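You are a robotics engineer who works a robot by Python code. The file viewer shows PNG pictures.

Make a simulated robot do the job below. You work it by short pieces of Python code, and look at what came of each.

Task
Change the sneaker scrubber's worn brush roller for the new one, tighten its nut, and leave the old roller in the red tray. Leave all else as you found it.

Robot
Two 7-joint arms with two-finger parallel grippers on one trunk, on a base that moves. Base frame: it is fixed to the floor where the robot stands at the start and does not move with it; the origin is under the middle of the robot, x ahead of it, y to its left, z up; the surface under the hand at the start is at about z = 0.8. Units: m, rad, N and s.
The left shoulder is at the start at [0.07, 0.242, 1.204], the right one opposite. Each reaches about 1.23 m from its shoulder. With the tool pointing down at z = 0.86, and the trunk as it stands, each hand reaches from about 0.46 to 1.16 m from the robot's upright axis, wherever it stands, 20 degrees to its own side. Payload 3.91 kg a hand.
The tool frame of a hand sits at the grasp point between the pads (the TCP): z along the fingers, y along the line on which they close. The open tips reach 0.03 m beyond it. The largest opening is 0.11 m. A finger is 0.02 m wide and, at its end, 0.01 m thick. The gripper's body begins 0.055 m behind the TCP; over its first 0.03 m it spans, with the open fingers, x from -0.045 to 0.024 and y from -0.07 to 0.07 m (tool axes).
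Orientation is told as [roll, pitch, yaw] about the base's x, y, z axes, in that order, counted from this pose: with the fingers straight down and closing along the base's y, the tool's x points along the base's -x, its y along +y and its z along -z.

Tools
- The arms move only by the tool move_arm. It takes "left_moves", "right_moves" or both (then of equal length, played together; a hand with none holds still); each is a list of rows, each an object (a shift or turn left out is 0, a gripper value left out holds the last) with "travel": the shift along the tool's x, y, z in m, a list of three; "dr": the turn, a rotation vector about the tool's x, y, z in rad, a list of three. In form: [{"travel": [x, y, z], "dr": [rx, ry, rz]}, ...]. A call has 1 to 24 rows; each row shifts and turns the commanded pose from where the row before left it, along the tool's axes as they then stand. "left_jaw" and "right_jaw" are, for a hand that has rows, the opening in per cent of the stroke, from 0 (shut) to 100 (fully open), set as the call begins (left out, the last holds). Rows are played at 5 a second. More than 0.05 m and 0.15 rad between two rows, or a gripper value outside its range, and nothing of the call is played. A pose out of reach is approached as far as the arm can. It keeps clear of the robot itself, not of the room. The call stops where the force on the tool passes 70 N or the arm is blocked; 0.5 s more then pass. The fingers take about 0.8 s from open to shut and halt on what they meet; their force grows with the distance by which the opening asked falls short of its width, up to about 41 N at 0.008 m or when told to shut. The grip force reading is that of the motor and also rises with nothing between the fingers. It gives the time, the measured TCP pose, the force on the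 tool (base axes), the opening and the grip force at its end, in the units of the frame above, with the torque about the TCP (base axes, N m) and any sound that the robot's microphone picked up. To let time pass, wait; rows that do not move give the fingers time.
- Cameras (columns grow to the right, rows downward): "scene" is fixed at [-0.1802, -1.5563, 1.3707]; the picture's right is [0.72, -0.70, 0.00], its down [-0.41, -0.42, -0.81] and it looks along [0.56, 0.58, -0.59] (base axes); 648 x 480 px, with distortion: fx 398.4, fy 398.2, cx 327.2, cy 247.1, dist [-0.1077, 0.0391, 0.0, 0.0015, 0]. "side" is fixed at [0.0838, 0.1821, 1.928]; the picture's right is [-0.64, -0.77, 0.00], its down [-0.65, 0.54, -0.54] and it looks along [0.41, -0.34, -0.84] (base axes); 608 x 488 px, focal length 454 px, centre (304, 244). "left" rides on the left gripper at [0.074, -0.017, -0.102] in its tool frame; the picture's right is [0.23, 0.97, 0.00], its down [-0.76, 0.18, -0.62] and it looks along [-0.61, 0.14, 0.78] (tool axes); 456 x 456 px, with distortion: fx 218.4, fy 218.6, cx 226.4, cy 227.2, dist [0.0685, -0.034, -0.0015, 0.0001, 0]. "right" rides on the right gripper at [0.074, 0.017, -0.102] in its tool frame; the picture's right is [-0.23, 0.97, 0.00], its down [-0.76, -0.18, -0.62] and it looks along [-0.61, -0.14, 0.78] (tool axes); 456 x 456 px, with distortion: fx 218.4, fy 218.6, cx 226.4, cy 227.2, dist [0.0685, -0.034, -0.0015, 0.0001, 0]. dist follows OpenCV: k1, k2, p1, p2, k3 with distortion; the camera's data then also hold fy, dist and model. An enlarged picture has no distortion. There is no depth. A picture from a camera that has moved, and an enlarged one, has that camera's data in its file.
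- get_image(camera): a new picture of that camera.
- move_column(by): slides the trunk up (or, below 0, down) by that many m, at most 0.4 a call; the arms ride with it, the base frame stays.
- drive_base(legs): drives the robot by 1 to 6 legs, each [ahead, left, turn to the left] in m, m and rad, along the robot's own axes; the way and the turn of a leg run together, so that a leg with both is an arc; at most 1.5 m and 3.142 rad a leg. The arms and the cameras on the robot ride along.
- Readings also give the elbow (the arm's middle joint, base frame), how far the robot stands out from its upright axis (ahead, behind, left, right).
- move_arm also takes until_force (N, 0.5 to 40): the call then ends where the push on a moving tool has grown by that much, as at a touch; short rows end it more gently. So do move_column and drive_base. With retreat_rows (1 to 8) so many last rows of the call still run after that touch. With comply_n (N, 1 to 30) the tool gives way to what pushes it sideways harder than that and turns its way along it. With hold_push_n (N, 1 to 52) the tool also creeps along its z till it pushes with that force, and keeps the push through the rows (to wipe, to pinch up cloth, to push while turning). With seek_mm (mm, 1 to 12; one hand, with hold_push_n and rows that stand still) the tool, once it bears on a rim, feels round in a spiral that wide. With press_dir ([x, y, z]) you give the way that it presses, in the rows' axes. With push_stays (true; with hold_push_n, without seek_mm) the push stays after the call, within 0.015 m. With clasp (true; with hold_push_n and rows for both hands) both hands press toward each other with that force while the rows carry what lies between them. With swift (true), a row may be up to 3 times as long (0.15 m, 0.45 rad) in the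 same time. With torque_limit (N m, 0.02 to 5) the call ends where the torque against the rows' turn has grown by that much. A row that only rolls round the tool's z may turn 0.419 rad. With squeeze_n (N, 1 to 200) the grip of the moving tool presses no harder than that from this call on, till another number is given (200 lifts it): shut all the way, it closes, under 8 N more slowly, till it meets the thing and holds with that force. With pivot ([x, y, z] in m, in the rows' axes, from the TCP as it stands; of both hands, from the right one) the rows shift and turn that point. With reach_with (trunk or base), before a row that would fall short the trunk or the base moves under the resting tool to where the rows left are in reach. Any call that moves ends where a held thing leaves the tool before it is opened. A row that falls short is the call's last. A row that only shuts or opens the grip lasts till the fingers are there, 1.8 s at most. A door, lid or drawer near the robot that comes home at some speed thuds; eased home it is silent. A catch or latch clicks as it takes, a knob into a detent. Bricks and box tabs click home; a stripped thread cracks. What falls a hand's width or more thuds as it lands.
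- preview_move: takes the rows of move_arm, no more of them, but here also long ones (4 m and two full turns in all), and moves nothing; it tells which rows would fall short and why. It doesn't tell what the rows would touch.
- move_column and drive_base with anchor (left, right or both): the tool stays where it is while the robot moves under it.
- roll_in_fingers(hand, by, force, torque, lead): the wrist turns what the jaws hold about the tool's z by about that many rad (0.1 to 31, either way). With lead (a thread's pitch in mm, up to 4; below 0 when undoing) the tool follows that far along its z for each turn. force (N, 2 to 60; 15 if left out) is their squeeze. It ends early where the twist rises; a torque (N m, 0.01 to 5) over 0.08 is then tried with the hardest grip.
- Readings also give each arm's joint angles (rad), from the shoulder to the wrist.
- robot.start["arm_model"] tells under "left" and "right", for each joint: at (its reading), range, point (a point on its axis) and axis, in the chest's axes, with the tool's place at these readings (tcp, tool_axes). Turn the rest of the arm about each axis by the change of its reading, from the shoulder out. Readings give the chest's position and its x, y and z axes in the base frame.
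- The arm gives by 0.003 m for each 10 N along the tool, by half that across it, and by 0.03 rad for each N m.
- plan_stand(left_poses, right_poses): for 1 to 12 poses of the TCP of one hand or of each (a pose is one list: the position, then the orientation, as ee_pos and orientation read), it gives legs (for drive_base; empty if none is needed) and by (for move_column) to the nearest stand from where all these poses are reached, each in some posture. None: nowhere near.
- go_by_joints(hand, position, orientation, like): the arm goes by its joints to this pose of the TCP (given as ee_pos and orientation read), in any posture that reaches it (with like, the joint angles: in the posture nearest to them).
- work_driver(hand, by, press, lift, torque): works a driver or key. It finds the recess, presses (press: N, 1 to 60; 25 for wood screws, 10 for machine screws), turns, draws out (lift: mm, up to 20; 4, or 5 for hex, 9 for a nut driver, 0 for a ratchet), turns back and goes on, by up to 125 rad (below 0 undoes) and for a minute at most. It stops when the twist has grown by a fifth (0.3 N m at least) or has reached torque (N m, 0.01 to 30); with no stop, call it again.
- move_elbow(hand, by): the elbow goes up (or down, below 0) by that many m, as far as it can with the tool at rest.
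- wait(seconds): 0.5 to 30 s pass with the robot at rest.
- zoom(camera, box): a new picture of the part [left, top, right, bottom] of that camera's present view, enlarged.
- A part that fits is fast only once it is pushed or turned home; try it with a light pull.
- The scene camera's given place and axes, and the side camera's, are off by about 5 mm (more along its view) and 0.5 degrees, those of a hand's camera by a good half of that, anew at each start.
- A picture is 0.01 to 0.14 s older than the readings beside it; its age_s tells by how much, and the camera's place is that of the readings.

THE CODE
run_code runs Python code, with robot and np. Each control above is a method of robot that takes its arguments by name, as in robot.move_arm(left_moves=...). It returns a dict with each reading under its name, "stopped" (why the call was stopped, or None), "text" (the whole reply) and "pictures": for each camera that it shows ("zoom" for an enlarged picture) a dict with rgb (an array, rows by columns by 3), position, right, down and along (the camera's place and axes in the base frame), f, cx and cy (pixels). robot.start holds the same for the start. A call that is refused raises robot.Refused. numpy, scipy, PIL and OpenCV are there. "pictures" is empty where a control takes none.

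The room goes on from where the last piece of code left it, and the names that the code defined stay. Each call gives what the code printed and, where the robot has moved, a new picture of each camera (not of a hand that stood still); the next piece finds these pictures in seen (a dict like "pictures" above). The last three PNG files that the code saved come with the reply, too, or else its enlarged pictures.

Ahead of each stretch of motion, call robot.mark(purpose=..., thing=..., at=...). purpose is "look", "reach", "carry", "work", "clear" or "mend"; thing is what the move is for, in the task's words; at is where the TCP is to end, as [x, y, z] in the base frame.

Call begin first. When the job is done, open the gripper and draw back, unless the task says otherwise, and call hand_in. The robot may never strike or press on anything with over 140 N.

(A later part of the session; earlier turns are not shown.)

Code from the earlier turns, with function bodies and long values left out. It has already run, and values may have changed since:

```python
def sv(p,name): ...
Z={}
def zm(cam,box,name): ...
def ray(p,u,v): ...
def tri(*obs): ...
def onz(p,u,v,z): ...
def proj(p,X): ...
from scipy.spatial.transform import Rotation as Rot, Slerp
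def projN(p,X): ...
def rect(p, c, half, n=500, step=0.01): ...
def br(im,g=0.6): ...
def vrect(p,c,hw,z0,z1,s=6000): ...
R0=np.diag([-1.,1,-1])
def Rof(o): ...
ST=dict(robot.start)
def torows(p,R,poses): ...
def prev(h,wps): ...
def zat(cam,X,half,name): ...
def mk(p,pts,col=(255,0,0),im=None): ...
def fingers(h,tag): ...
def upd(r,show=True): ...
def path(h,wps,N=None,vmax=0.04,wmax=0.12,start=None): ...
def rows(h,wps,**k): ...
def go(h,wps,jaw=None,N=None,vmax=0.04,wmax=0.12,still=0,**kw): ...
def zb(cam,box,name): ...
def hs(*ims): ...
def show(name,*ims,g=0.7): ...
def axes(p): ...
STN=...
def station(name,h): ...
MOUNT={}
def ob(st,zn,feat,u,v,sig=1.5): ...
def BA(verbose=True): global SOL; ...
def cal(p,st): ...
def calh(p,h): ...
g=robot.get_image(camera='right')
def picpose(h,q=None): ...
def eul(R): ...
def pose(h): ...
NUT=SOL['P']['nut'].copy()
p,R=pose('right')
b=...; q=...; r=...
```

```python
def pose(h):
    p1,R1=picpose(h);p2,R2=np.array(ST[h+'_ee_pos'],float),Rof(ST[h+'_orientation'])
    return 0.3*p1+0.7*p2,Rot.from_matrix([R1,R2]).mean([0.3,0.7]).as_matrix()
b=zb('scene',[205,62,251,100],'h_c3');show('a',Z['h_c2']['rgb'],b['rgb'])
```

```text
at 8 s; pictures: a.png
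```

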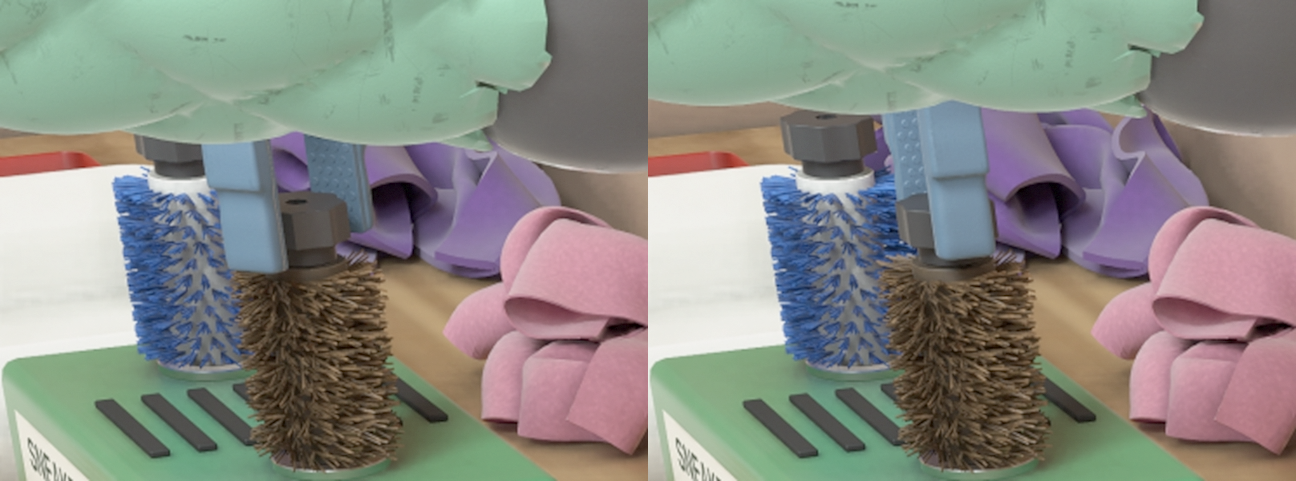

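```python
robot.mark(purpose='work',thing="the worn roller's nut",at=[0.7666,0.0614,0.982])
r=upd(robot.roll_in_fingers(hand='right',by=-6.283,force=15,lead=-2.0))
b=zb('scene',[205,62,251,100],'h_c4')
show('a',vrect(cal(Z['old_c'],'scene'),NUT,0.035,0.93,0.99,s=8000),vrect(cal(b,'scene'),NUT,0.035,0.93,0.99,s=8000))
a=zb('right',[170,150,270,250],'x');show('b',a['rgb'],b['rgb'])
```

```text
time_s: 30.1
left_ee_pos: [0.6309, 0.3918, 1.1303]
left_orientation: [-0.002, 0.004, 0.001]
left_force: [-1.0, 0.8, 0.2]
left_mean force: [0.29, -0.07, 0.08]
left_wrist_torque: [0.02, 0.0, 0.0]
left_gripper_width: 0.1099
left_finger_force: 0.1
left_joint angles: [1.112, 1.127, -0.749, 2.103, 1.597, -2.009, 0.901]
left_elbow: [0.3108, 0.72, 1.1154]
right_ee_pos: [0.7679, 0.0612, 0.9844]
right_orientation: [0.001, 0.007, -0.268]
right_force: [-0.9, -0.2, 0.2]
right_mean force: [0.68, 1.0, -1.97]
right_wrist_torque: [0.02, 0.01, 0.0]
right_gripper_width: 0.0523
right_finger_force: 0.1
right_joint angles: [1.463, 0.386, -1.471, 1.681, -1.665, 1.632, -1.585]
right_elbow: [0.5809, -0.4134, 1.1511]
trunk travel left (down, up): [-0.647, 0.293]
robot x, y, heading: [-0.002, 0.0006, 0.002]
stands out: [0.821, 0.27, 0.821, 0.486]
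chest position: [0.0109, 0.0039, 1.2008]
chest axes: [[1.0, -0.0001, -0.0096], [0.0001, 1.0, -0.0031], [0.0096, 0.0031, 0.9999]]
fingers rolled: -6.283
strokes: 3
at 30 s; pictures: scene, right, side, a.png, b.png
```

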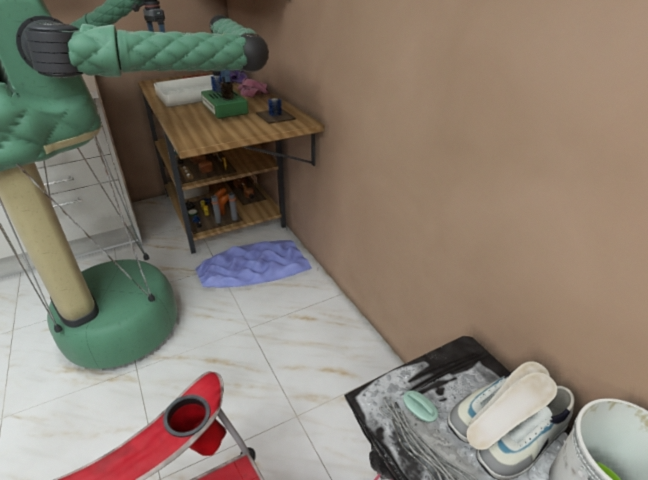

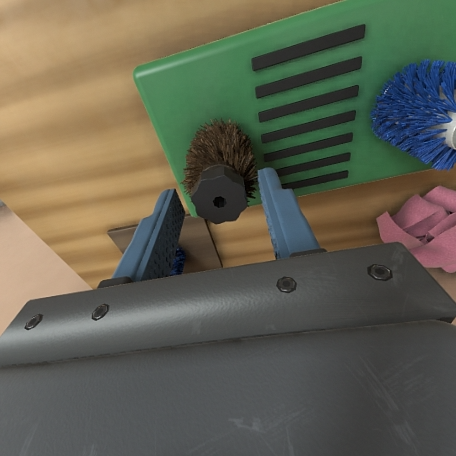

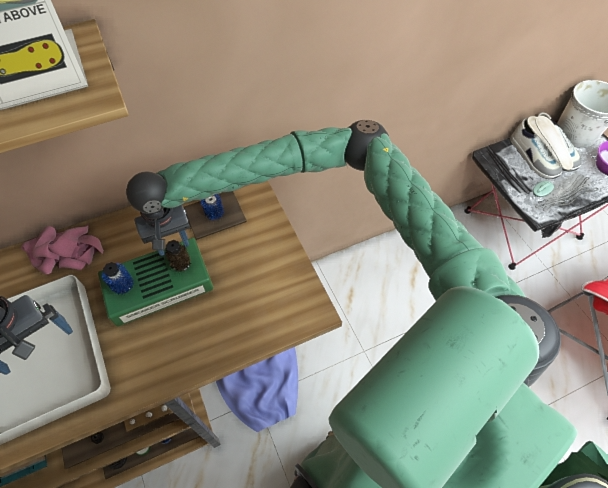

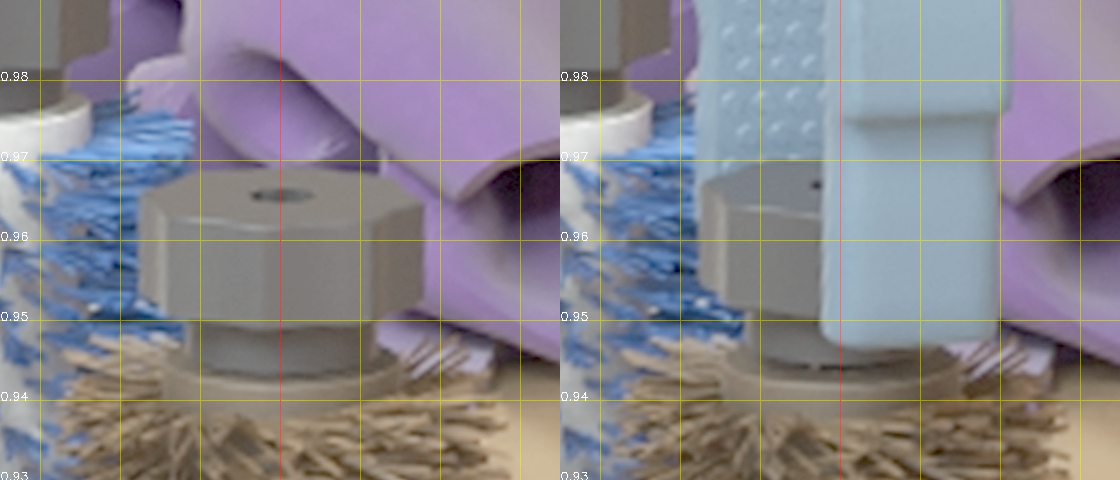

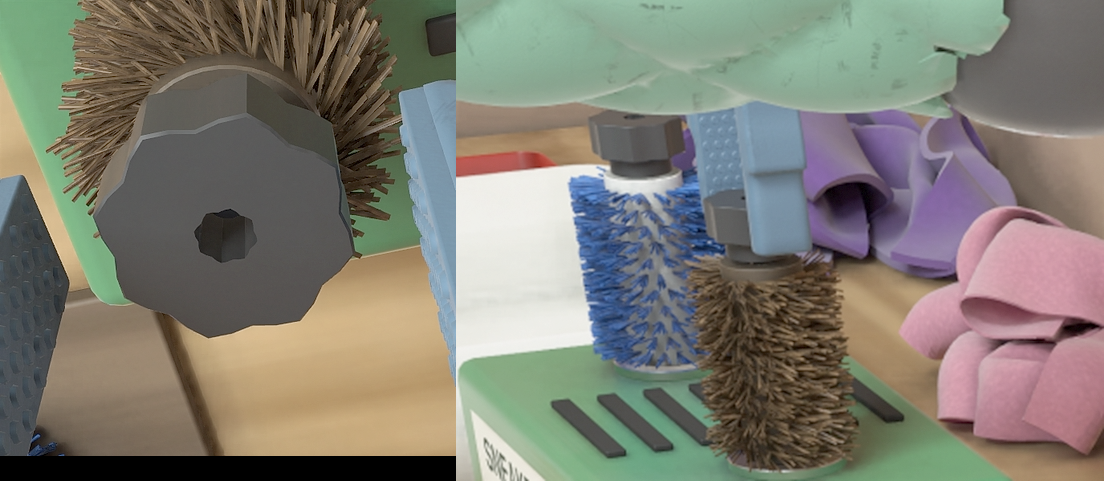

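```python
robot.mark(purpose='work',thing="the worn roller's nut",at=[0.7666,0.0614,0.984])
def brief(r,h):
    print({k:v for k,v in r.items() if (k.startswith(h) and 'elbow' not in k) or not any(k.startswith(s) for s in('left','right','text','pictures','chest','stands','robot x'))})
_upd=upd
def upd(r,show=True):
    _upd(r,False)
    if show: brief(r,HAND)
    return r
HAND='right'
r=go('right',[[0.7668,0.0614,0.981,0,0,-0.27]],N=2,jaw=40)
r=upd(robot.roll_in_fingers(hand='right',by=-12.566,force=15,lead=-1.25))
def nutlook():
    b=zb('scene',[205,62,251,100],'h_c4')
    a=zb('right',[170,150,270,250],'x')
    show('a',vrect(cal(b,'scene'),NUT,0.035,0.93,0.99,s=8000),a['rgb'])
nutlook()
```

```text
{'stopped': None, 'time_s': 31.0, 'right_ee_pos': [0.7657, 0.0619, 0.9809], 'right_orientation': [0.004, -0.004, -0.269], 'right_force': [-0.4, -0.2, 0.5], 'right_wrist_torque': [0.01, 0.01, 0.0], 'right_gripper_width': 0.0445, 'right_finger_force': 0.0, 'right_joint angles': [1.463, 0.386, -1.475, 1.689, -1.676, 1.627, -1.578], "right joints allow a turn about the tool's z of": [4.712, -1.396], 'trunk travel left (down, up)': [-0.647, 0.293]}
{'stopped': None, 'time_s': 66.5, 'right_ee_pos': [0.7683, 0.0631, 0.9846], 'right_orientation': [-0.003, 0.004, -0.251], 'right_force': [1.2, 0.3, -0.2], 'right_mean force': [-0.53, -0.88, -1.81], 'right_wrist_torque': [-0.01, -0.01, -0.01], 'right_gripper_width': 0.0524, 'right_finger_force': 0.0, 'right_joint angles': [1.464, 0.382, -1.471, 1.679, -1.667, 1.637, -1.602], 'trunk travel left (down, up)': [-0.647, 0.293], 'fingers rolled': -12.566, 'strokes': 5}
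at 67 s; pictures: scene, side, a.png
```

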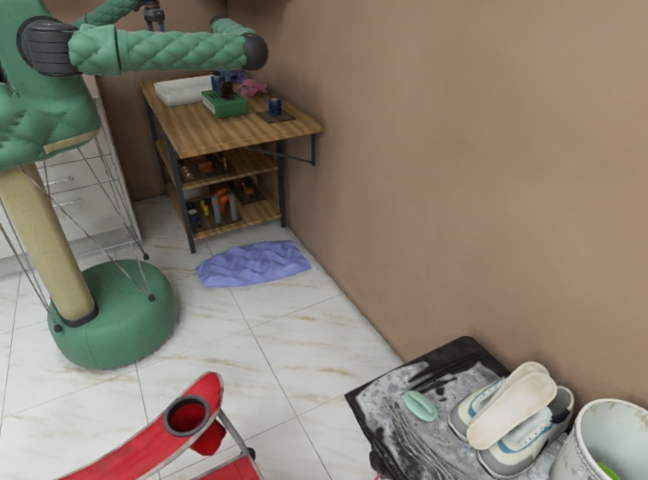

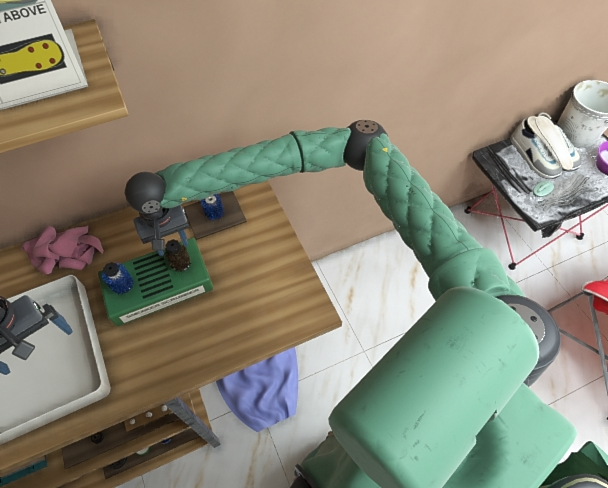

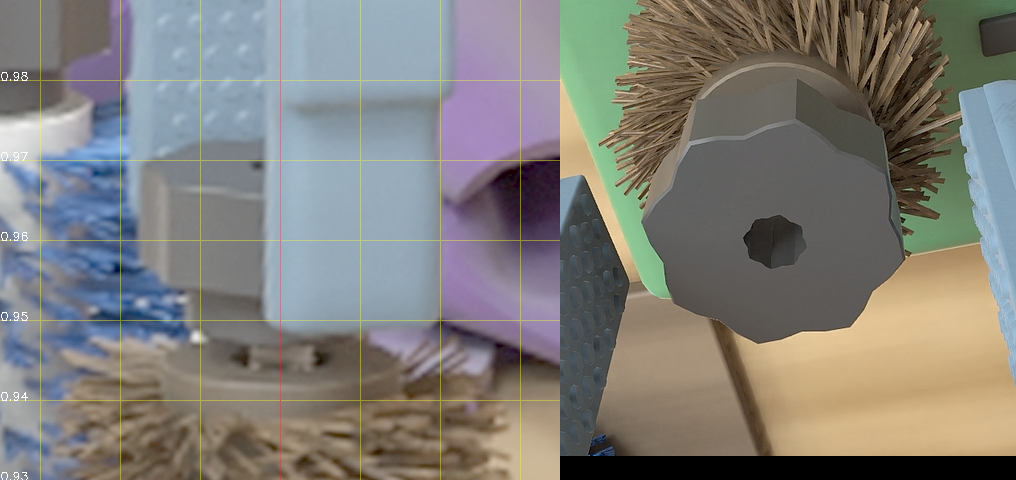

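```python
print(picpose('right')[0])
robot.mark(purpose='work',thing="the worn roller's nut",at=[0.7666,0.0614,0.991])
r=upd(robot.roll_in_fingers(hand='right',by=-30.6,force=15,lead=-1.25))
nutlook();print(picpose('right')[0])
```

```text
[0.7682 0.0603 0.9838]
{'stopped': 'it has come off its thread and is still held', 'time_s': 88.3, 'right_ee_pos': [0.7667, 0.0627, 0.9902], 'right_orientation': [-0.004, 0.006, 0.806], 'right_force': [0.1, -0.3, 0.0], 'right_wrist_torque': [-0.01, -0.01, 0.01], 'right_gripper_width': 0.0343, 'right_finger_force': 11.7, 'right_joint angles': [1.494, 0.382, -1.499, 1.682, -1.648, 1.623, -2.653], 'trunk travel left (down, up)': [-0.647, 0.293], 'fingers rolled': -7.33, 'strokes': 3}
[0.7678 0.0635 0.9886]
at 88 s; pictures: scene, right, side, a.png
```

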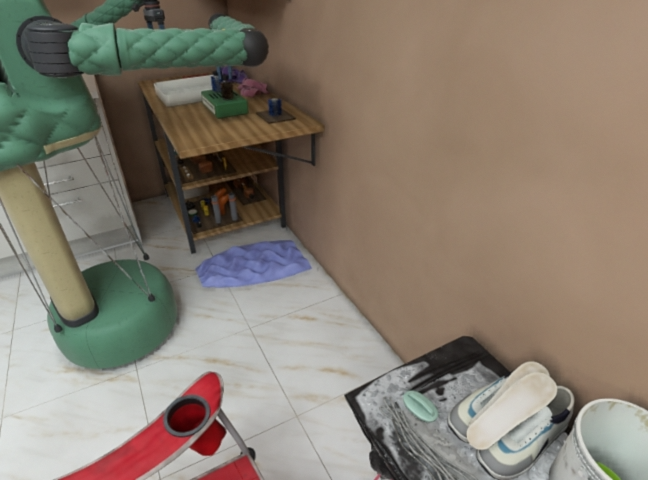

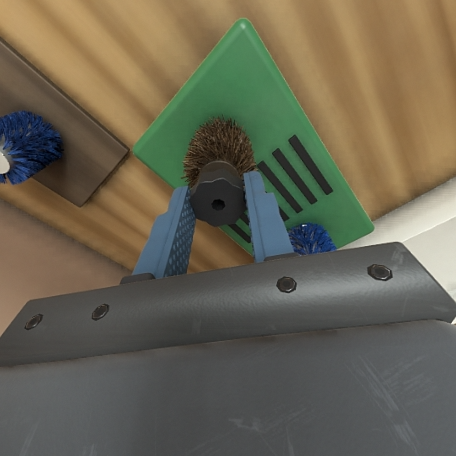

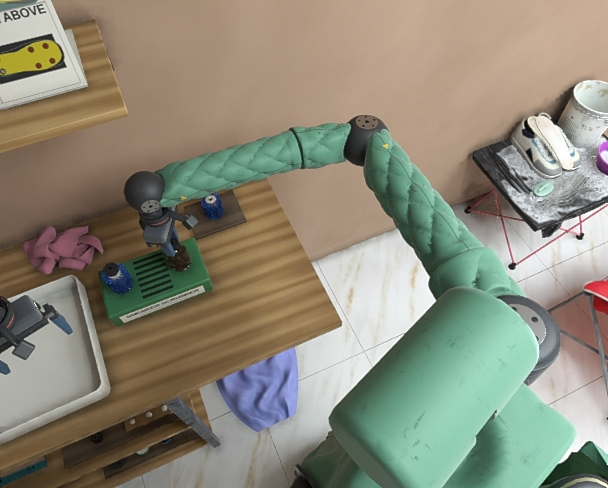

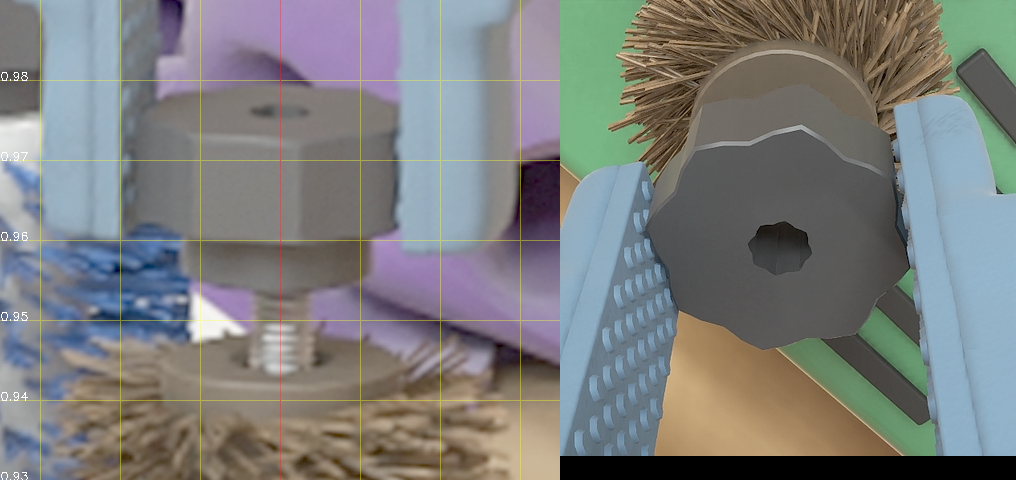

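```python
OFFP,OFFR=pose('right');print(OFFP,eul(OFFR))
station('R3','right');Z['nut_held0']=Z['x'];Z['off_c']=Z['h_c4']
zb('right',[235,120,345,230],'bars_r3');zb('side',[145,205,205,265],'off_s')
robot.mark(purpose='carry',thing="the nut",at=[0.69,-0.25,1.13])
r=go('right',[[OFFP[0],OFFP[1],1.015,0,0,0.806],[0.745,-0.06,1.06,0,0,0.6],[0.69,-0.25,1.13,0,0,0.3]],vmax=0.035)
a=zb('scene',[205,70,251,106],'sp_c');b=zb('side',[155,225,205,275],'sp_s');c=zat('right',[0.7666,0.0614,0.95],35,'sp_r')
show('a',vrect(cal(a,'scene'),NUT,0.035,0.92,0.98,s=8000),b['rgb'],c['rgb'])
```

```text
[0.767  0.0629 0.9897] [-0.0039  0.0064  0.8059]
{'stopped': None, 'time_s': 91.3, 'right_ee_pos': [0.6906, -0.2529, 1.127], 'right_orientation': [-0.002, -0.005, 0.303], 'right_force': [0.0, 0.5, 0.4], 'right_wrist_torque': [0.01, -0.02, 0.01], 'right_gripper_width': 0.0338, 'right_finger_force': 39.7, 'right_joint angles': [1.585, 0.956, -1.347, 2.012, -1.475, 1.772, -2.377], "right joints allow a turn about the tool's z of": [5.411, -0.524], 'trunk travel left (down, up)': [-0.647, 0.293]}
at 91 s; pictures: scene, right, side, a.png
```

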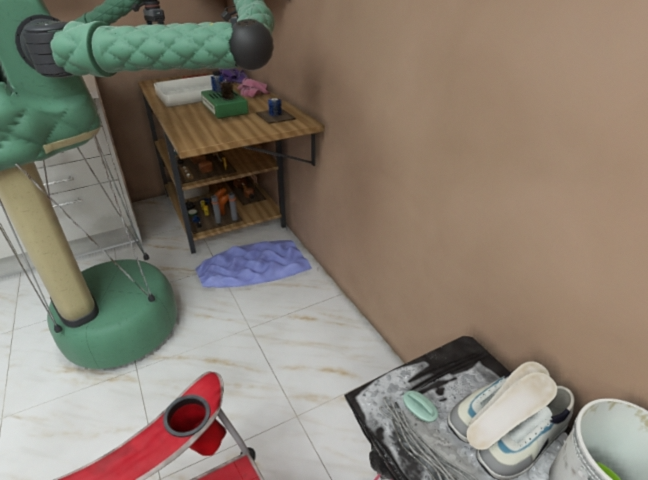

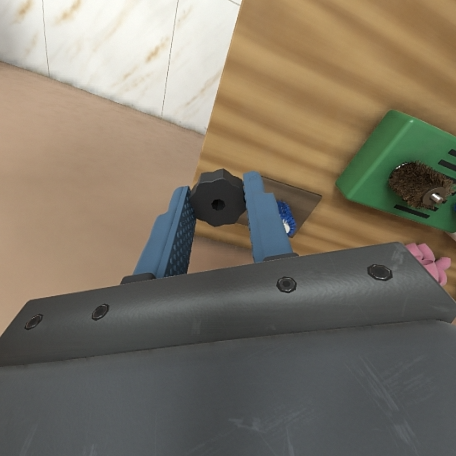

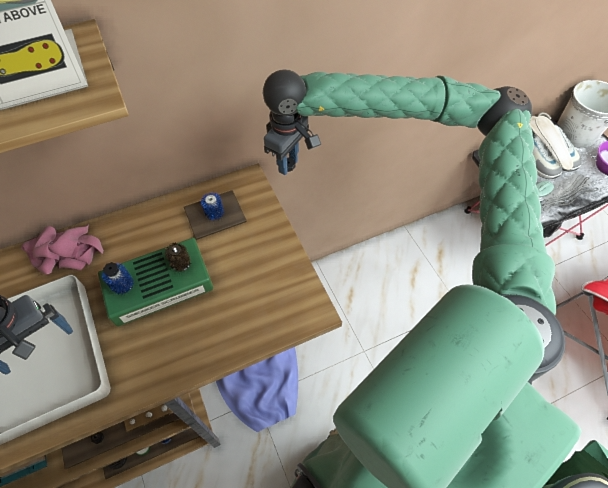

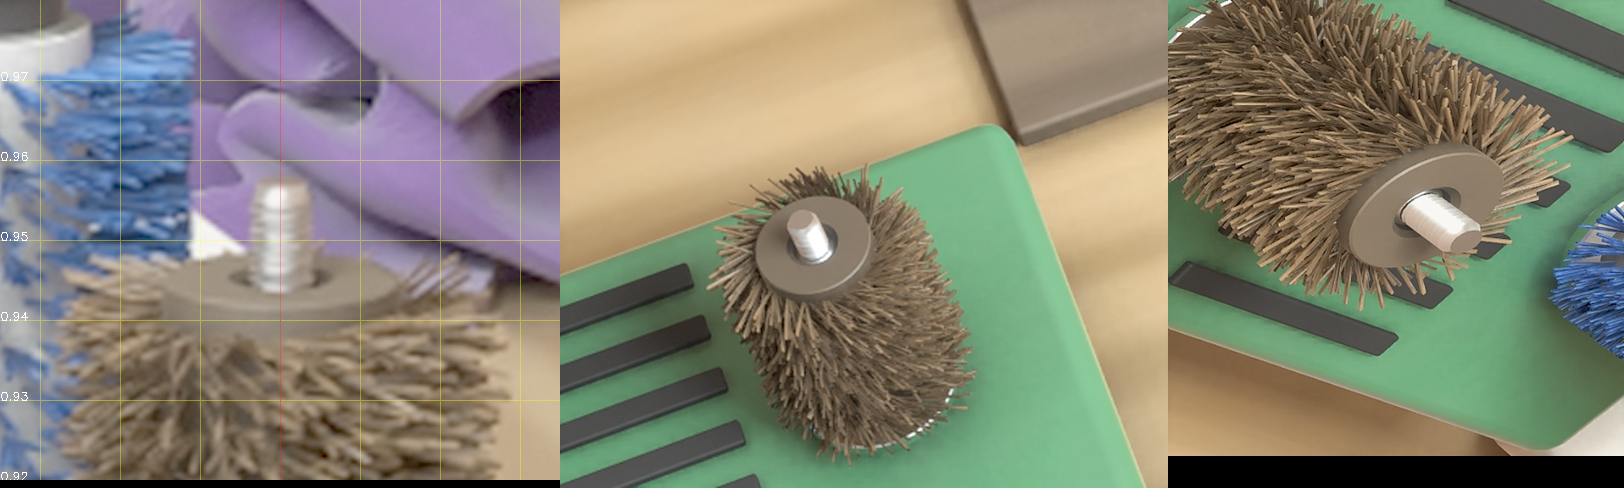

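```python
HAND='left'
station('R4','right');ob('R4','sp_r','tip',1466-1168,241);ob('side','sp_s','tip',802-560,220.5)
ob('R4','sp_r','b6R',1180-1168,271);ob('R4','sp_r','b6L',1390-1168,346)
robot.mark(purpose='reach',thing="the worn brush roller",at=[0.631,0.392,1.13])
r=upd(robot.move_elbow(hand='left',by=0.15));print(r['left_elbow'])
```

```text
{'stopped': None, 'time_s': 93.8, 'left_ee_pos': [0.6306, 0.3914, 1.131], 'left_orientation': [-0.002, 0.004, 0.001], 'left_force': [-1.1, -1.4, 0.4], 'left_wrist_torque': [0.03, -0.03, 0.0], 'left_gripper_width': 0.1099, 'left_finger_force': 0.1, 'left_joint angles': [1.88, 1.243, -1.665, 2.096, 1.752, -1.686, 0.86], 'trunk travel left (down, up)': [-0.647, 0.293]}
[0.2697, 0.7409, 1.2605]
at 94 s; pictures: scene, side
```

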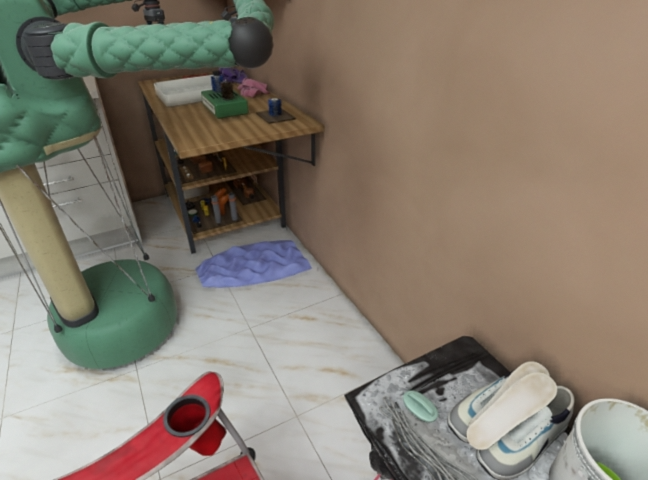

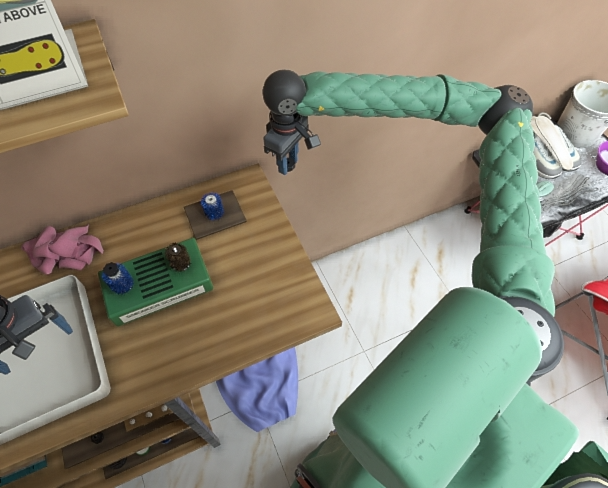

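```python
robot.mark(purpose='reach',thing="the worn brush roller",at=[0.7666,0.0614,1.005])
r=go('left',[[0.735,0.13,1.04,0,0,-0.22],[0.7666,0.0614,1.005,0,0,-0.27]],jaw=76);print(r['left_elbow'],picpose('left')[0])
station('L1','left')
a=zat('left',[0.7666,0.0614,0.95],35,'sp_l1');b=zb('left',[250,20,400,170],'bars_l1')
show('a',mk(calh(a,'left'),[[0.7666,0.0614,0.9575]]),mk(calh(b,'left'),[v for k,v in SOL['P'].items()]))
```

```text
{'stopped': None, 'time_s': 97.3, 'left_ee_pos': [0.7645, 0.0619, 1.0032], 'left_orientation': [0.002, 0.001, -0.268], 'left_force': [0.8, -0.6, -0.3], 'left_wrist_torque': [0.02, -0.02, -0.03], 'left_gripper_width': 0.0841, 'left_finger_force': 0.1, 'left_joint angles': [1.684, 0.59, -1.716, 1.799, 1.634, -1.468, 0.932], "left joints allow a turn about the tool's z of": [3.84, -2.094], 'trunk travel left (down, up)': [-0.647, 0.293]}
[0.5393, 0.5124, 1.2527] [0.7634 0.0614 1.0035]
at 97 s; pictures: scene, left, side, a.png
```

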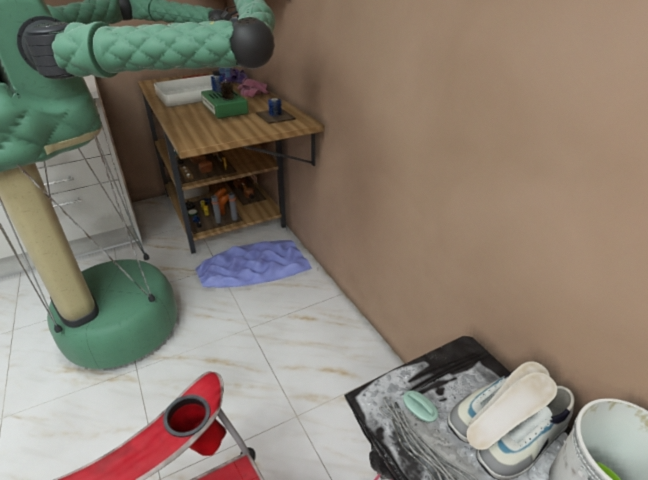

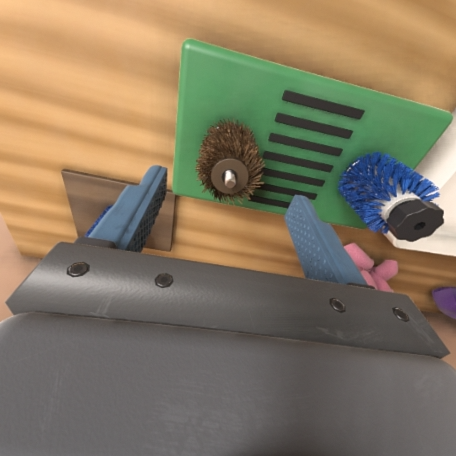

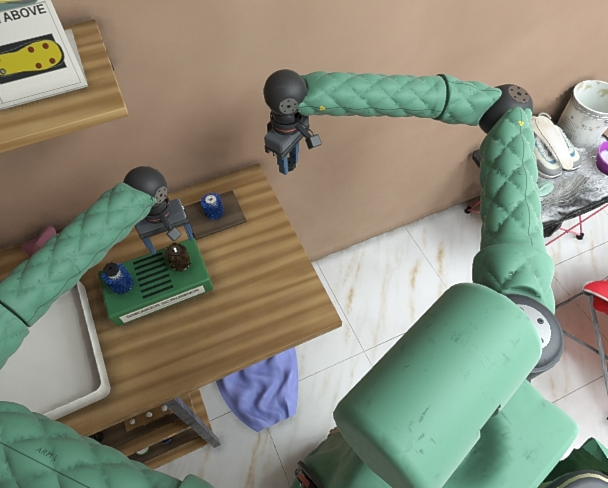

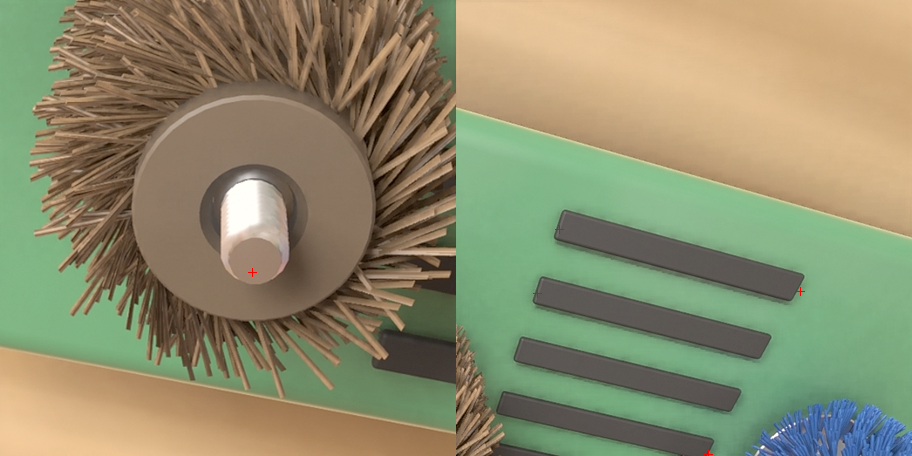

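```python
ob('L1','sp_l1','tip',255,260.5)
for k,uv in dict(b0R=(559-456,226),b0L=(799-456,288),b1R=(537-456,291.5),b3L=(711-456,449)).items(): ob('L1','bars_l1',k,*uv)
p,R=pose('left');w=ST['left_gripper_width'];G=SOL['G']
pts=[p+R@[x*G[0],s*(w/2+G[1]),G[2]] for s in(-1,1) for x in(1,-1)]
a=zb('side',[135,210,205,270],'h_sL1');b=zb('scene',[205,68,251,104],'h_cL1')
c=zat('left',SOL['P']['nut2'],35,'n2_l1')
print([proj(cal(a,'side'),X) for X in pts],[proj(cal(b,'scene'),X) for X in pts])
show('a',mk(cal(a,'side'),pts),mk(cal(b,'scene'),pts));show('b',mk(calh(c,'left'),[SOL['P']['nut2']]),fingers('left','1'))
```

```text
[array([467.6093, 257.6714]), array([449.8185, 209.307 ]), array([190.5405, 356.3738]), array([174.8174, 306.3782])] [array([290.8788, 136.7599]), array([346.7603, 130.8824]), array([218.7669,  84.4682]), array([273.0015,  79.0284])]
left -1 [array([238.3692, 295.2941]), array([244.0765, 202.2393]), array([250.2834, 101.0394])]
left 1 [array([185.2986, 279.7925]), array([222.2734, 200.4386]), array([262.2314, 114.6825])]
at 97 s; pictures: a.png, b.png
```

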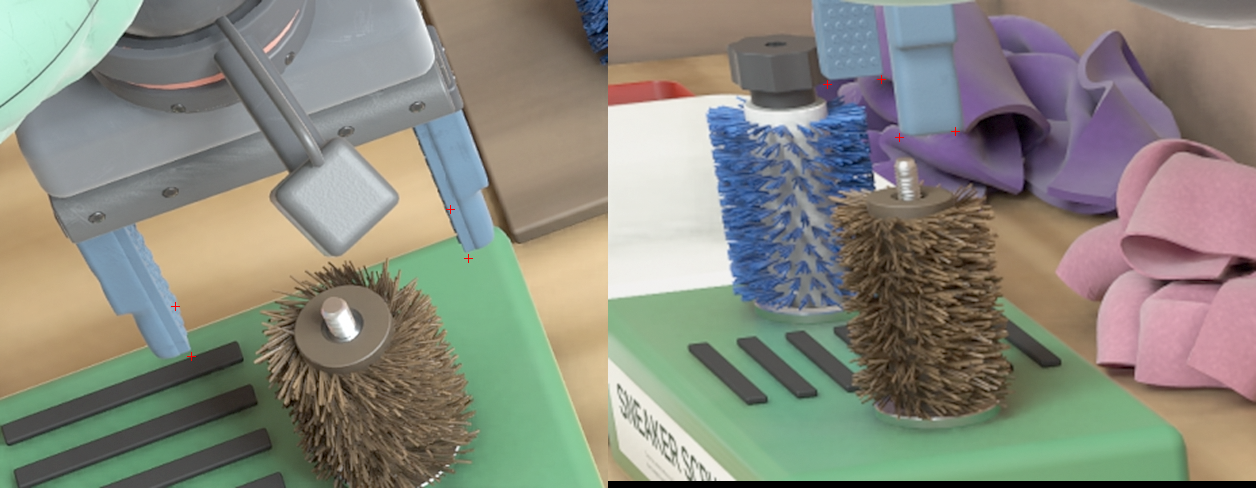

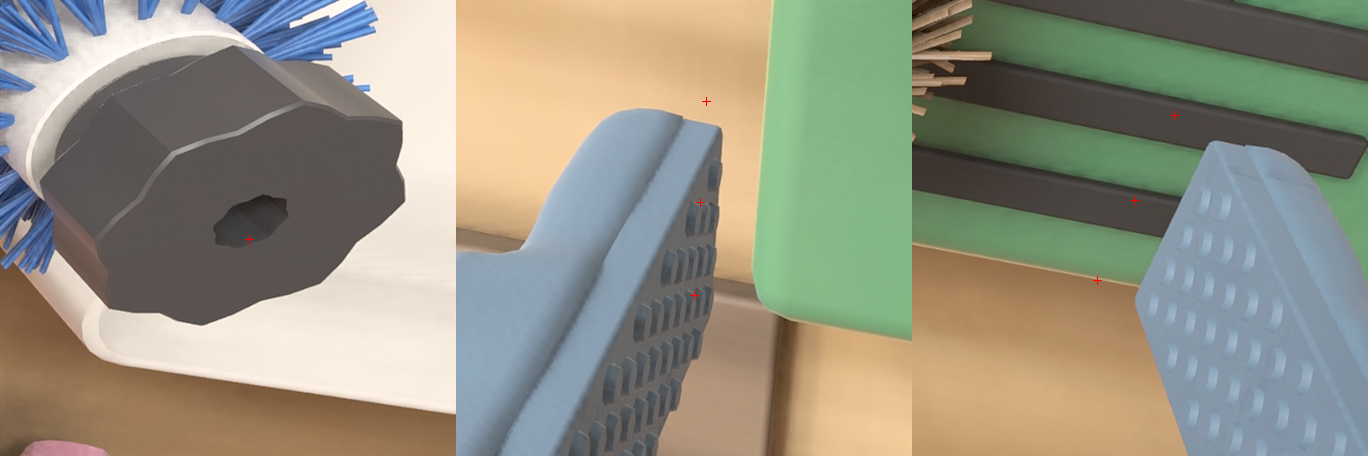

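```python
ob('L1','n2_l1','nut2',251,221.5,3)
for st,zn,fs,s,x,u,v in [('side','h_sL1','L1',-1,1,467,253),('side','h_sL1','L1',1,1,190,352),('scene','h_cL1','L1',1,1,219,81),('scene','h_cL1','L1',1,-1,274,75),
   ('L1','left_f-1_1','L1',-1,1,722-456,127),('L1','left_f1_1','L1',1,1,1213-912,141),('L1','left_f1_1','L1',1,-1,1135-912,301)]:
    ob(st,zn,('f',fs,s,x),u,v,2.0)
import inspect
BA.__code__=BA.__code__.replace(co_consts=tuple(c.replace(co_consts=tuple(0.0008 if k==0.0004 else k for k in c.co_consts)) if hasattr(c,'co_consts') else c for c in BA.__code__.co_consts))
BA()
TIP=SOL['P']['tip'].copy();SP=(SOL['P']['tip']+SOL['P']['nut'])/2
p,R=SOL['T']['L1'];print('tip in tool',R.T@(TIP-p),p,SP)
robot.mark(purpose='reach',thing="the worn brush roller",at=[SP[0],SP[1],0.935])
r=go('left',[[SP[0],SP[1],0.975,0,0,-0.27],[SP[0],SP[1],0.935,0,0,-0.27]],vmax=0.02);print(picpose('left')[0])
a=zat('left',TIP,35,'sp_l2');q=calh(a,'left')
show('a',mk(q,[TIP]),rect(q,np.r_[pose('left')[0][:2],TIP[2]],0.02,step=0.005))
```

```text
rms 0.4877607256370944 [('left_f-1_1', ('f', 'L1', -1, 1), np.float64(1.0)), ('both_s', 'mFR', np.float64(1.0)), ('old_c', 'nut2', np.float64(0.9)), ('bars_l1', 'b3L', np.float64(0.9)), ('sp_r', 'b6R', np.float64(0.9))]
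side [ 0.0021  0.0016  0.0006  0.0063 -0.003   0.0044]
scene [ 0.0016 -0.0021  0.0024 -0.0083 -0.0053  0.0013]
right [-0.0036  0.0031  0.0043 -0.0036 -0.0048  0.002 ]
left [ 0.0011 -0.0033  0.0004 -0.0003  0.0028  0.0024]
R0 [-0.0002 -0.0004 -0.0004 -0.0005  0.0001  0.0001]
L0 [ 0.0001  0.0002 -0.0001  0.0005 -0.     -0.0001]
R1 [-0.0004 -0.     -0.0002 -0.0002  0.0002  0.0002]
R2 [ 0.0004  0.0003 -0.0002 -0.0001  0.0001  0.0002]
R3 [-0. -0. -0. -0.  0. -0.]
R4 [-0.0005  0.0003  0.      0.0003  0.0001  0.0007]
L1 [ 0.0005 -0.0004  0.0009  0.0001 -0.0001 -0.0005]
G [ 0.0097  0.0012  0.0289  0.0236 -0.0655  0.0254  0.0463]
b0L [0.744  0.1895 0.8735] [0.0007 0.0006 0.0019]
b0R [0.7237 0.1126 0.8729] [0.0006 0.0005 0.0019]
b1R [0.7412 0.1079 0.8732] [0.0006 0.0005 0.0019]
b3L [0.7973 0.1753 0.8731] [0.0007 0.0006 0.002 ]
b4L [0.8155 0.1704 0.8728] [0.0009 0.0007 0.0023]
b6L [0.8505 0.1609 0.8732] [0.0008 0.0007 0.0022]
b6R [0.8299 0.0839 0.8729] [0.0006 0.0006 0.0019]
mBL [ 0.9793 -0.0564  0.8084] [0.0027 0.0009 0.0039]
mBR [ 0.9367 -0.2098  0.8088] [0.0012 0.001  0.0022]
mFL [ 0.8547 -0.0236  0.8085] [0.0009 0.0008 0.002 ]
mFR [ 0.813  -0.1765  0.8078] [0.0009 0.0009 0.002 ]
new [ 0.8959 -0.1169  0.879 ] [0.0009 0.0007 0.002 ]
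nut [0.7666 0.0614 0.9653] [0.0005 0.0005 0.0017]
nut2 [0.8072 0.2119 0.9654] [0.0009 0.001  0.002 ]
tip [0.7667 0.0614 0.9564] [0.0006 0.0005 0.0019]
tip in tool [-0.002   0.0005  0.0478] [0.7647 0.0614 1.0042] [0.7667 0.0614 0.9609]
{'stopped': None, 'time_s': 98.9, 'left_ee_pos': [0.7681, 0.0614, 0.9376], 'left_orientation': [0.002, 0.001, -0.268], 'left_force': [0.3, -0.3, 0.0], 'left_wrist_torque': [-0.02, -0.01, 0.0], 'left_gripper_width': 0.0841, 'left_finger_force': 0.0, 'left_joint angles': [1.618, 0.576, -1.759, 1.778, 1.567, -1.401, 0.93], "left joints allow a turn about the tool's z of": [3.84, -2.094], 'trunk travel left (down, up)': [-0.647, 0.293]}
[0.7682 0.0605 0.9357]
at 99 s; pictures: scene, left, side, a.png
```

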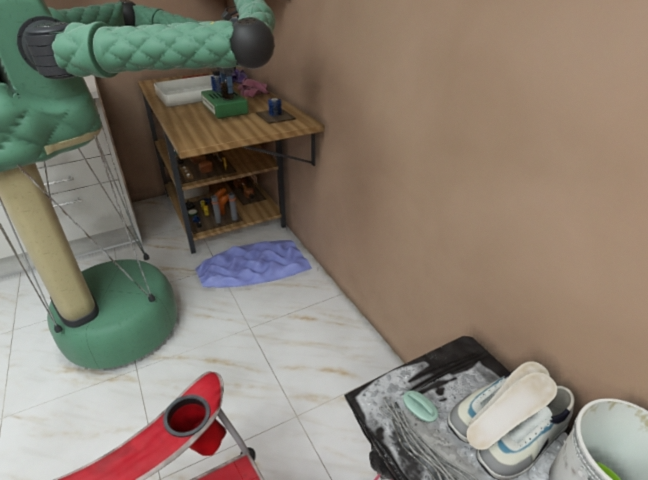

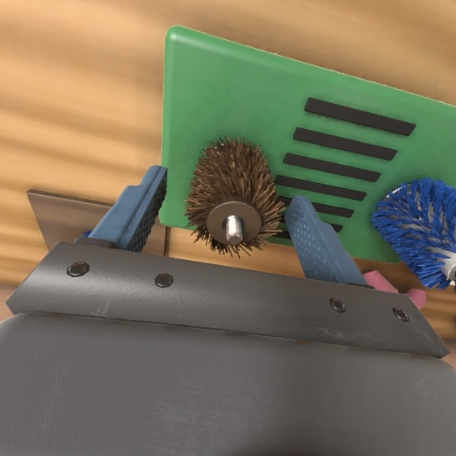

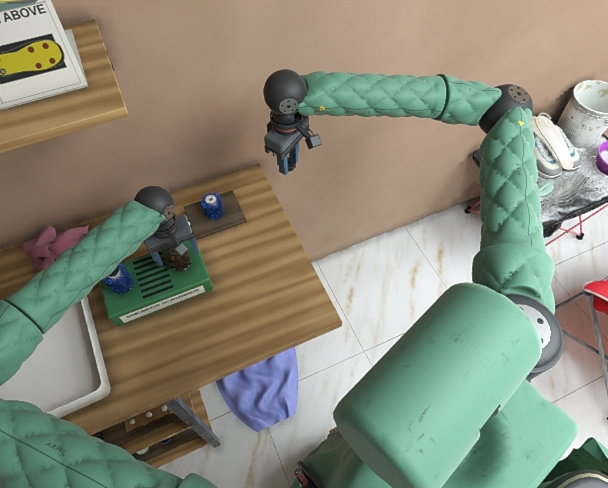

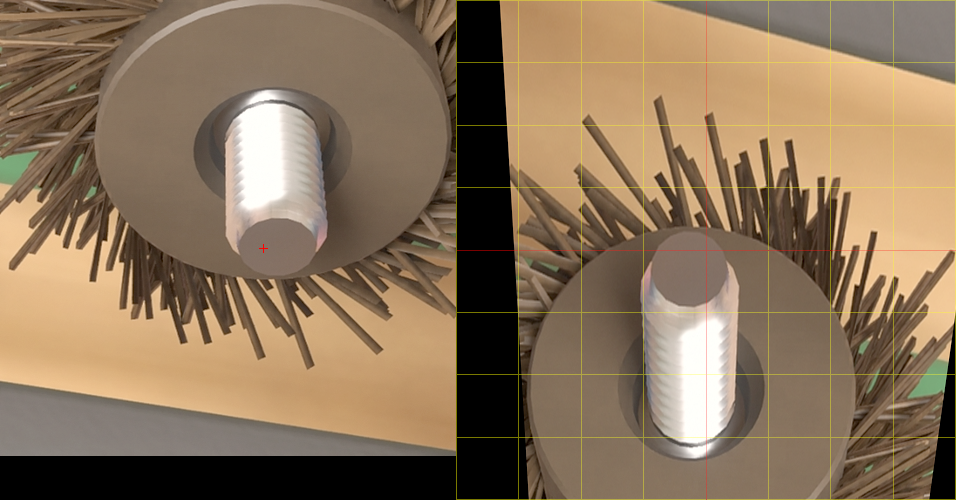

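```python
station('L2','left');ob('L2','sp_l2','tip',277,246,3)
p,R=pose('left');T=p+[-0.0014,0.0013,0]
robot.mark(purpose='reach',thing="the worn brush roller",at=list(map(float,T)))
r=go('left',[[*T,0,0,-0.27]],N=1,jaw=0,still=5,squeeze_n=20)
GP,GR=pose('left');print(GP,eul(GR))
station('L3','left');a=zat('left',TIP,35,'sp_l3');b=zb('left',[270,80,430,240],'bars_l3');q=calh(a,'left')
show('a',mk(q,[TIP]),rect(q,np.r_[GP[:2],TIP[2]],0.02,step=0.005),b['rgb'])
if np.linalg.norm(r['left_force'])<8:
    robot.mark(purpose='work',thing="the worn brush roller",at=[float(GP[0]),float(GP[1]),1.048])
    r=go('left',[[GP[0],GP[1],1.048,*eul(GR)]],vmax=0.015,until_force=20)
    a=zb('scene',[200,62,256,106],'bare_c');b=zb('side',[150,225,210,285],'bare_s');c=zat('right',[0.7666,0.0614,0.90],35,'bare_r')
    show('b',a['rgb'],b['rgb'],c['rgb'])
```

```text
{'stopped': None, 'time_s': 100.5, 'left_ee_pos': [0.7675, 0.0615, 0.9365], 'left_orientation': [-0.002, -0.003, -0.276], 'left_force': [0.6, -0.6, 2.1], 'left_mean force': [-0.36, -0.14, 0.0], 'left_wrist_torque': [-0.12, -0.08, 0.03], 'left_gripper_width': 0.0569, 'left_finger_force': 20.3, 'left_joint angles': [1.618, 0.583, -1.756, 1.785, 1.566, -1.4, 0.923], "left joints allow a turn about the tool's z of": [3.84, -2.094], 'trunk travel left (down, up)': [-0.647, 0.293]}
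[0.7673 0.0618 0.9365] [-0.0017 -0.0018 -0.2761]
{'stopped': None, 'time_s': 105.4, 'left_ee_pos': [0.7658, 0.0629, 1.0483], 'left_orientation': [0.0, -0.002, -0.276], 'left_force': [-0.6, 0.5, -0.8], 'left_wrist_torque': [0.03, 0.03, 0.01], 'left_gripper_width': 0.0567, 'left_finger_force': 20.1, 'left_joint angles': [1.728, 0.592, -1.689, 1.792, 1.681, -1.506, 0.913], "left joints allow a turn about the tool's z of": [3.84, -2.094], 'trunk travel left (down, up)': [-0.647, 0.293]}
at 105 s; pictures: scene, left, side, a.png, b.png
```

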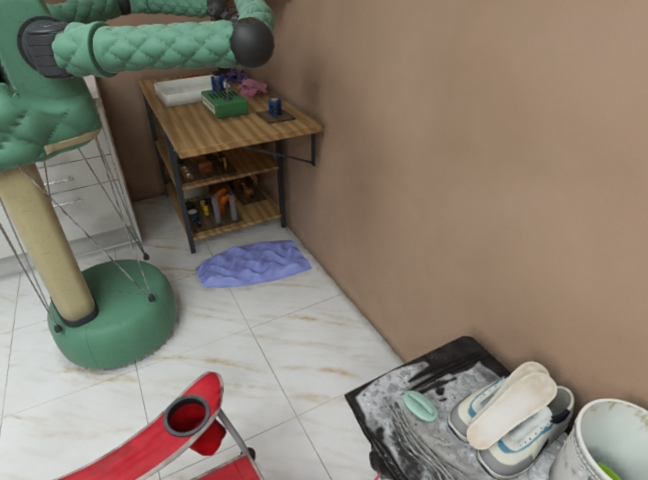

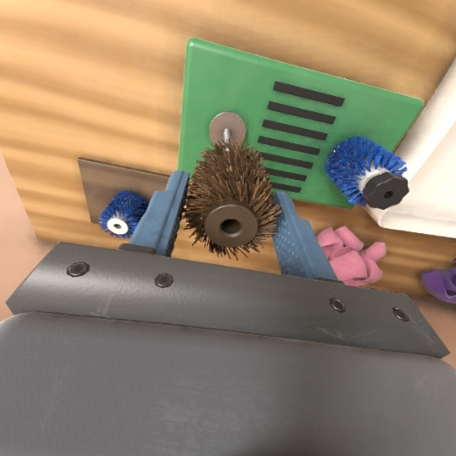

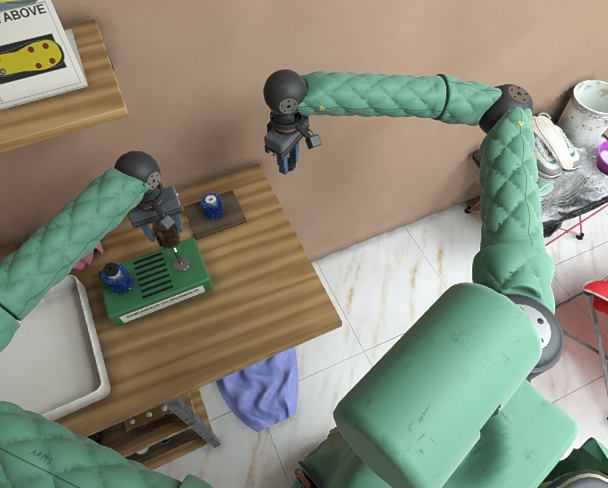

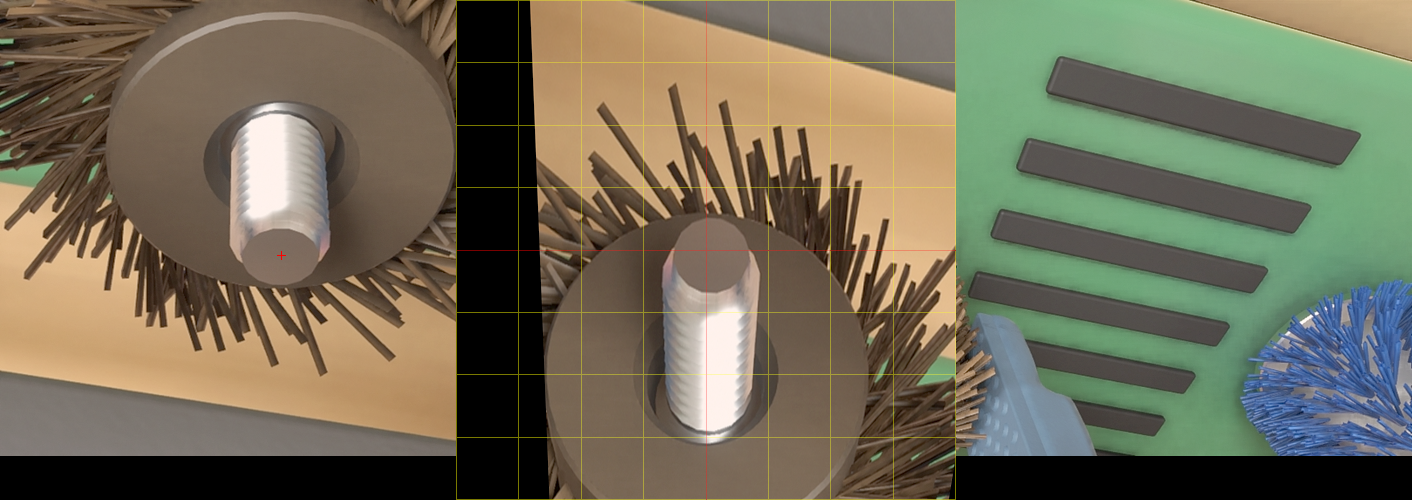

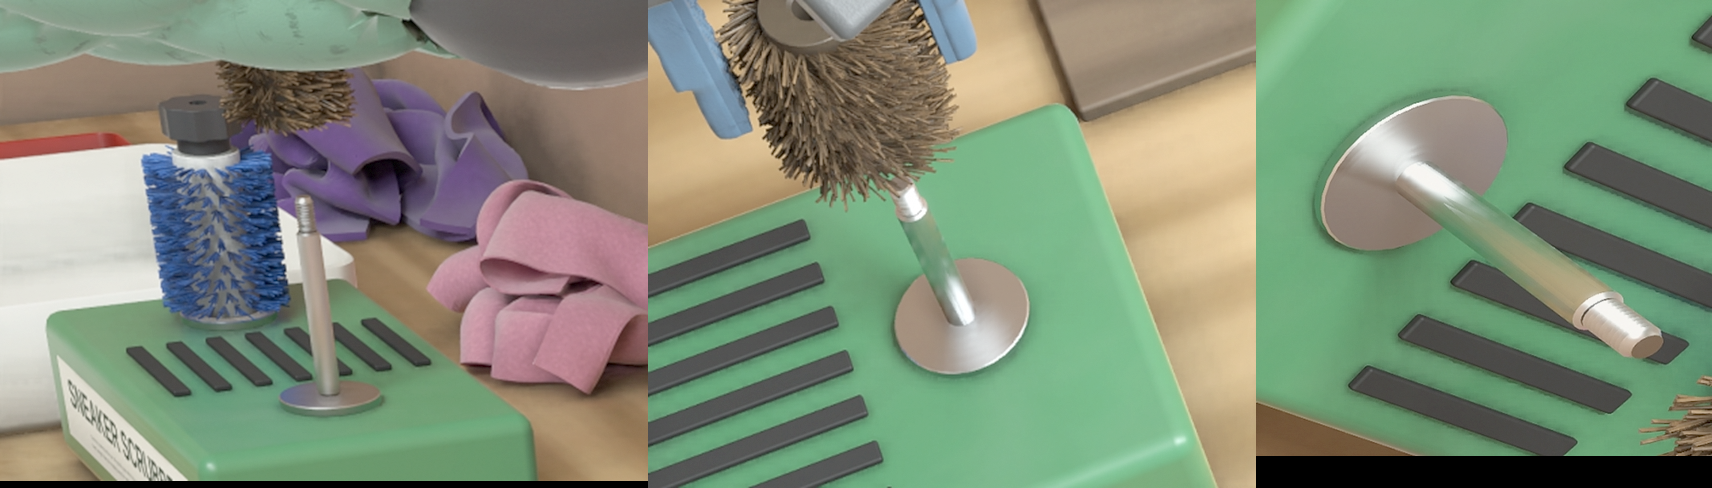

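```python
ob('L3','sp_l3','tip',281,256,3)
for k,uv in dict(b0R=(1053-956,76),b0L=(1352-956,149),b1R=(1023-956,154.5),b3L=(1224-956,335),b4L=(1190-956,383)).items(): ob('L3','bars_l3',k,*uv)
station('L4','left');zb('left',[90,185,160,255],'new_l4');zb('left',[195,60,355,220],'bars_l4');zb('left',[180,150,290,260],'held_l4')
robot.mark(purpose='carry',thing="the old roller",at=[0.93,0.68,1.02])
wp=[[0.80,0.30,1.055,0,0,-0.27],[0.93,0.68,1.02,0,0,-0.27]]
prev('left',wp)
r=go('left',wp,vmax=0.042);print(r['left_elbow'])
a=zb('scene',[150,55,250,125],'red_c2');show('a',a['rgb'])
q=calh(robot.get_image(camera='left')['pictures']['left'],'left');show('b',rect(q,[0.96,0.74,0.83],0.2,n=700,step=0.05))
```

```text
every row is in reach
{'stopped': None, 'time_s': 110.0, 'left_ee_pos': [0.9286, 0.6808, 1.0202], 'left_orientation': [0.0, -0.003, -0.269], 'left_force': [0.3, -0.2, -1.2], 'left_wrist_torque': [0.0, 0.01, 0.02], 'left_gripper_width': 0.0567, 'left_finger_force': 19.4, 'left_joint angles': [1.67, 0.942, -1.721, 0.979, 1.66, -1.534, -0.237], "left joints allow a turn about the tool's z of": [2.618, -3.142], 'trunk travel left (down, up)': [-0.647, 0.293]}
[0.4176, 0.66, 1.2311]
at 110 s; pictures: scene, left, side, a.png, b.png
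```

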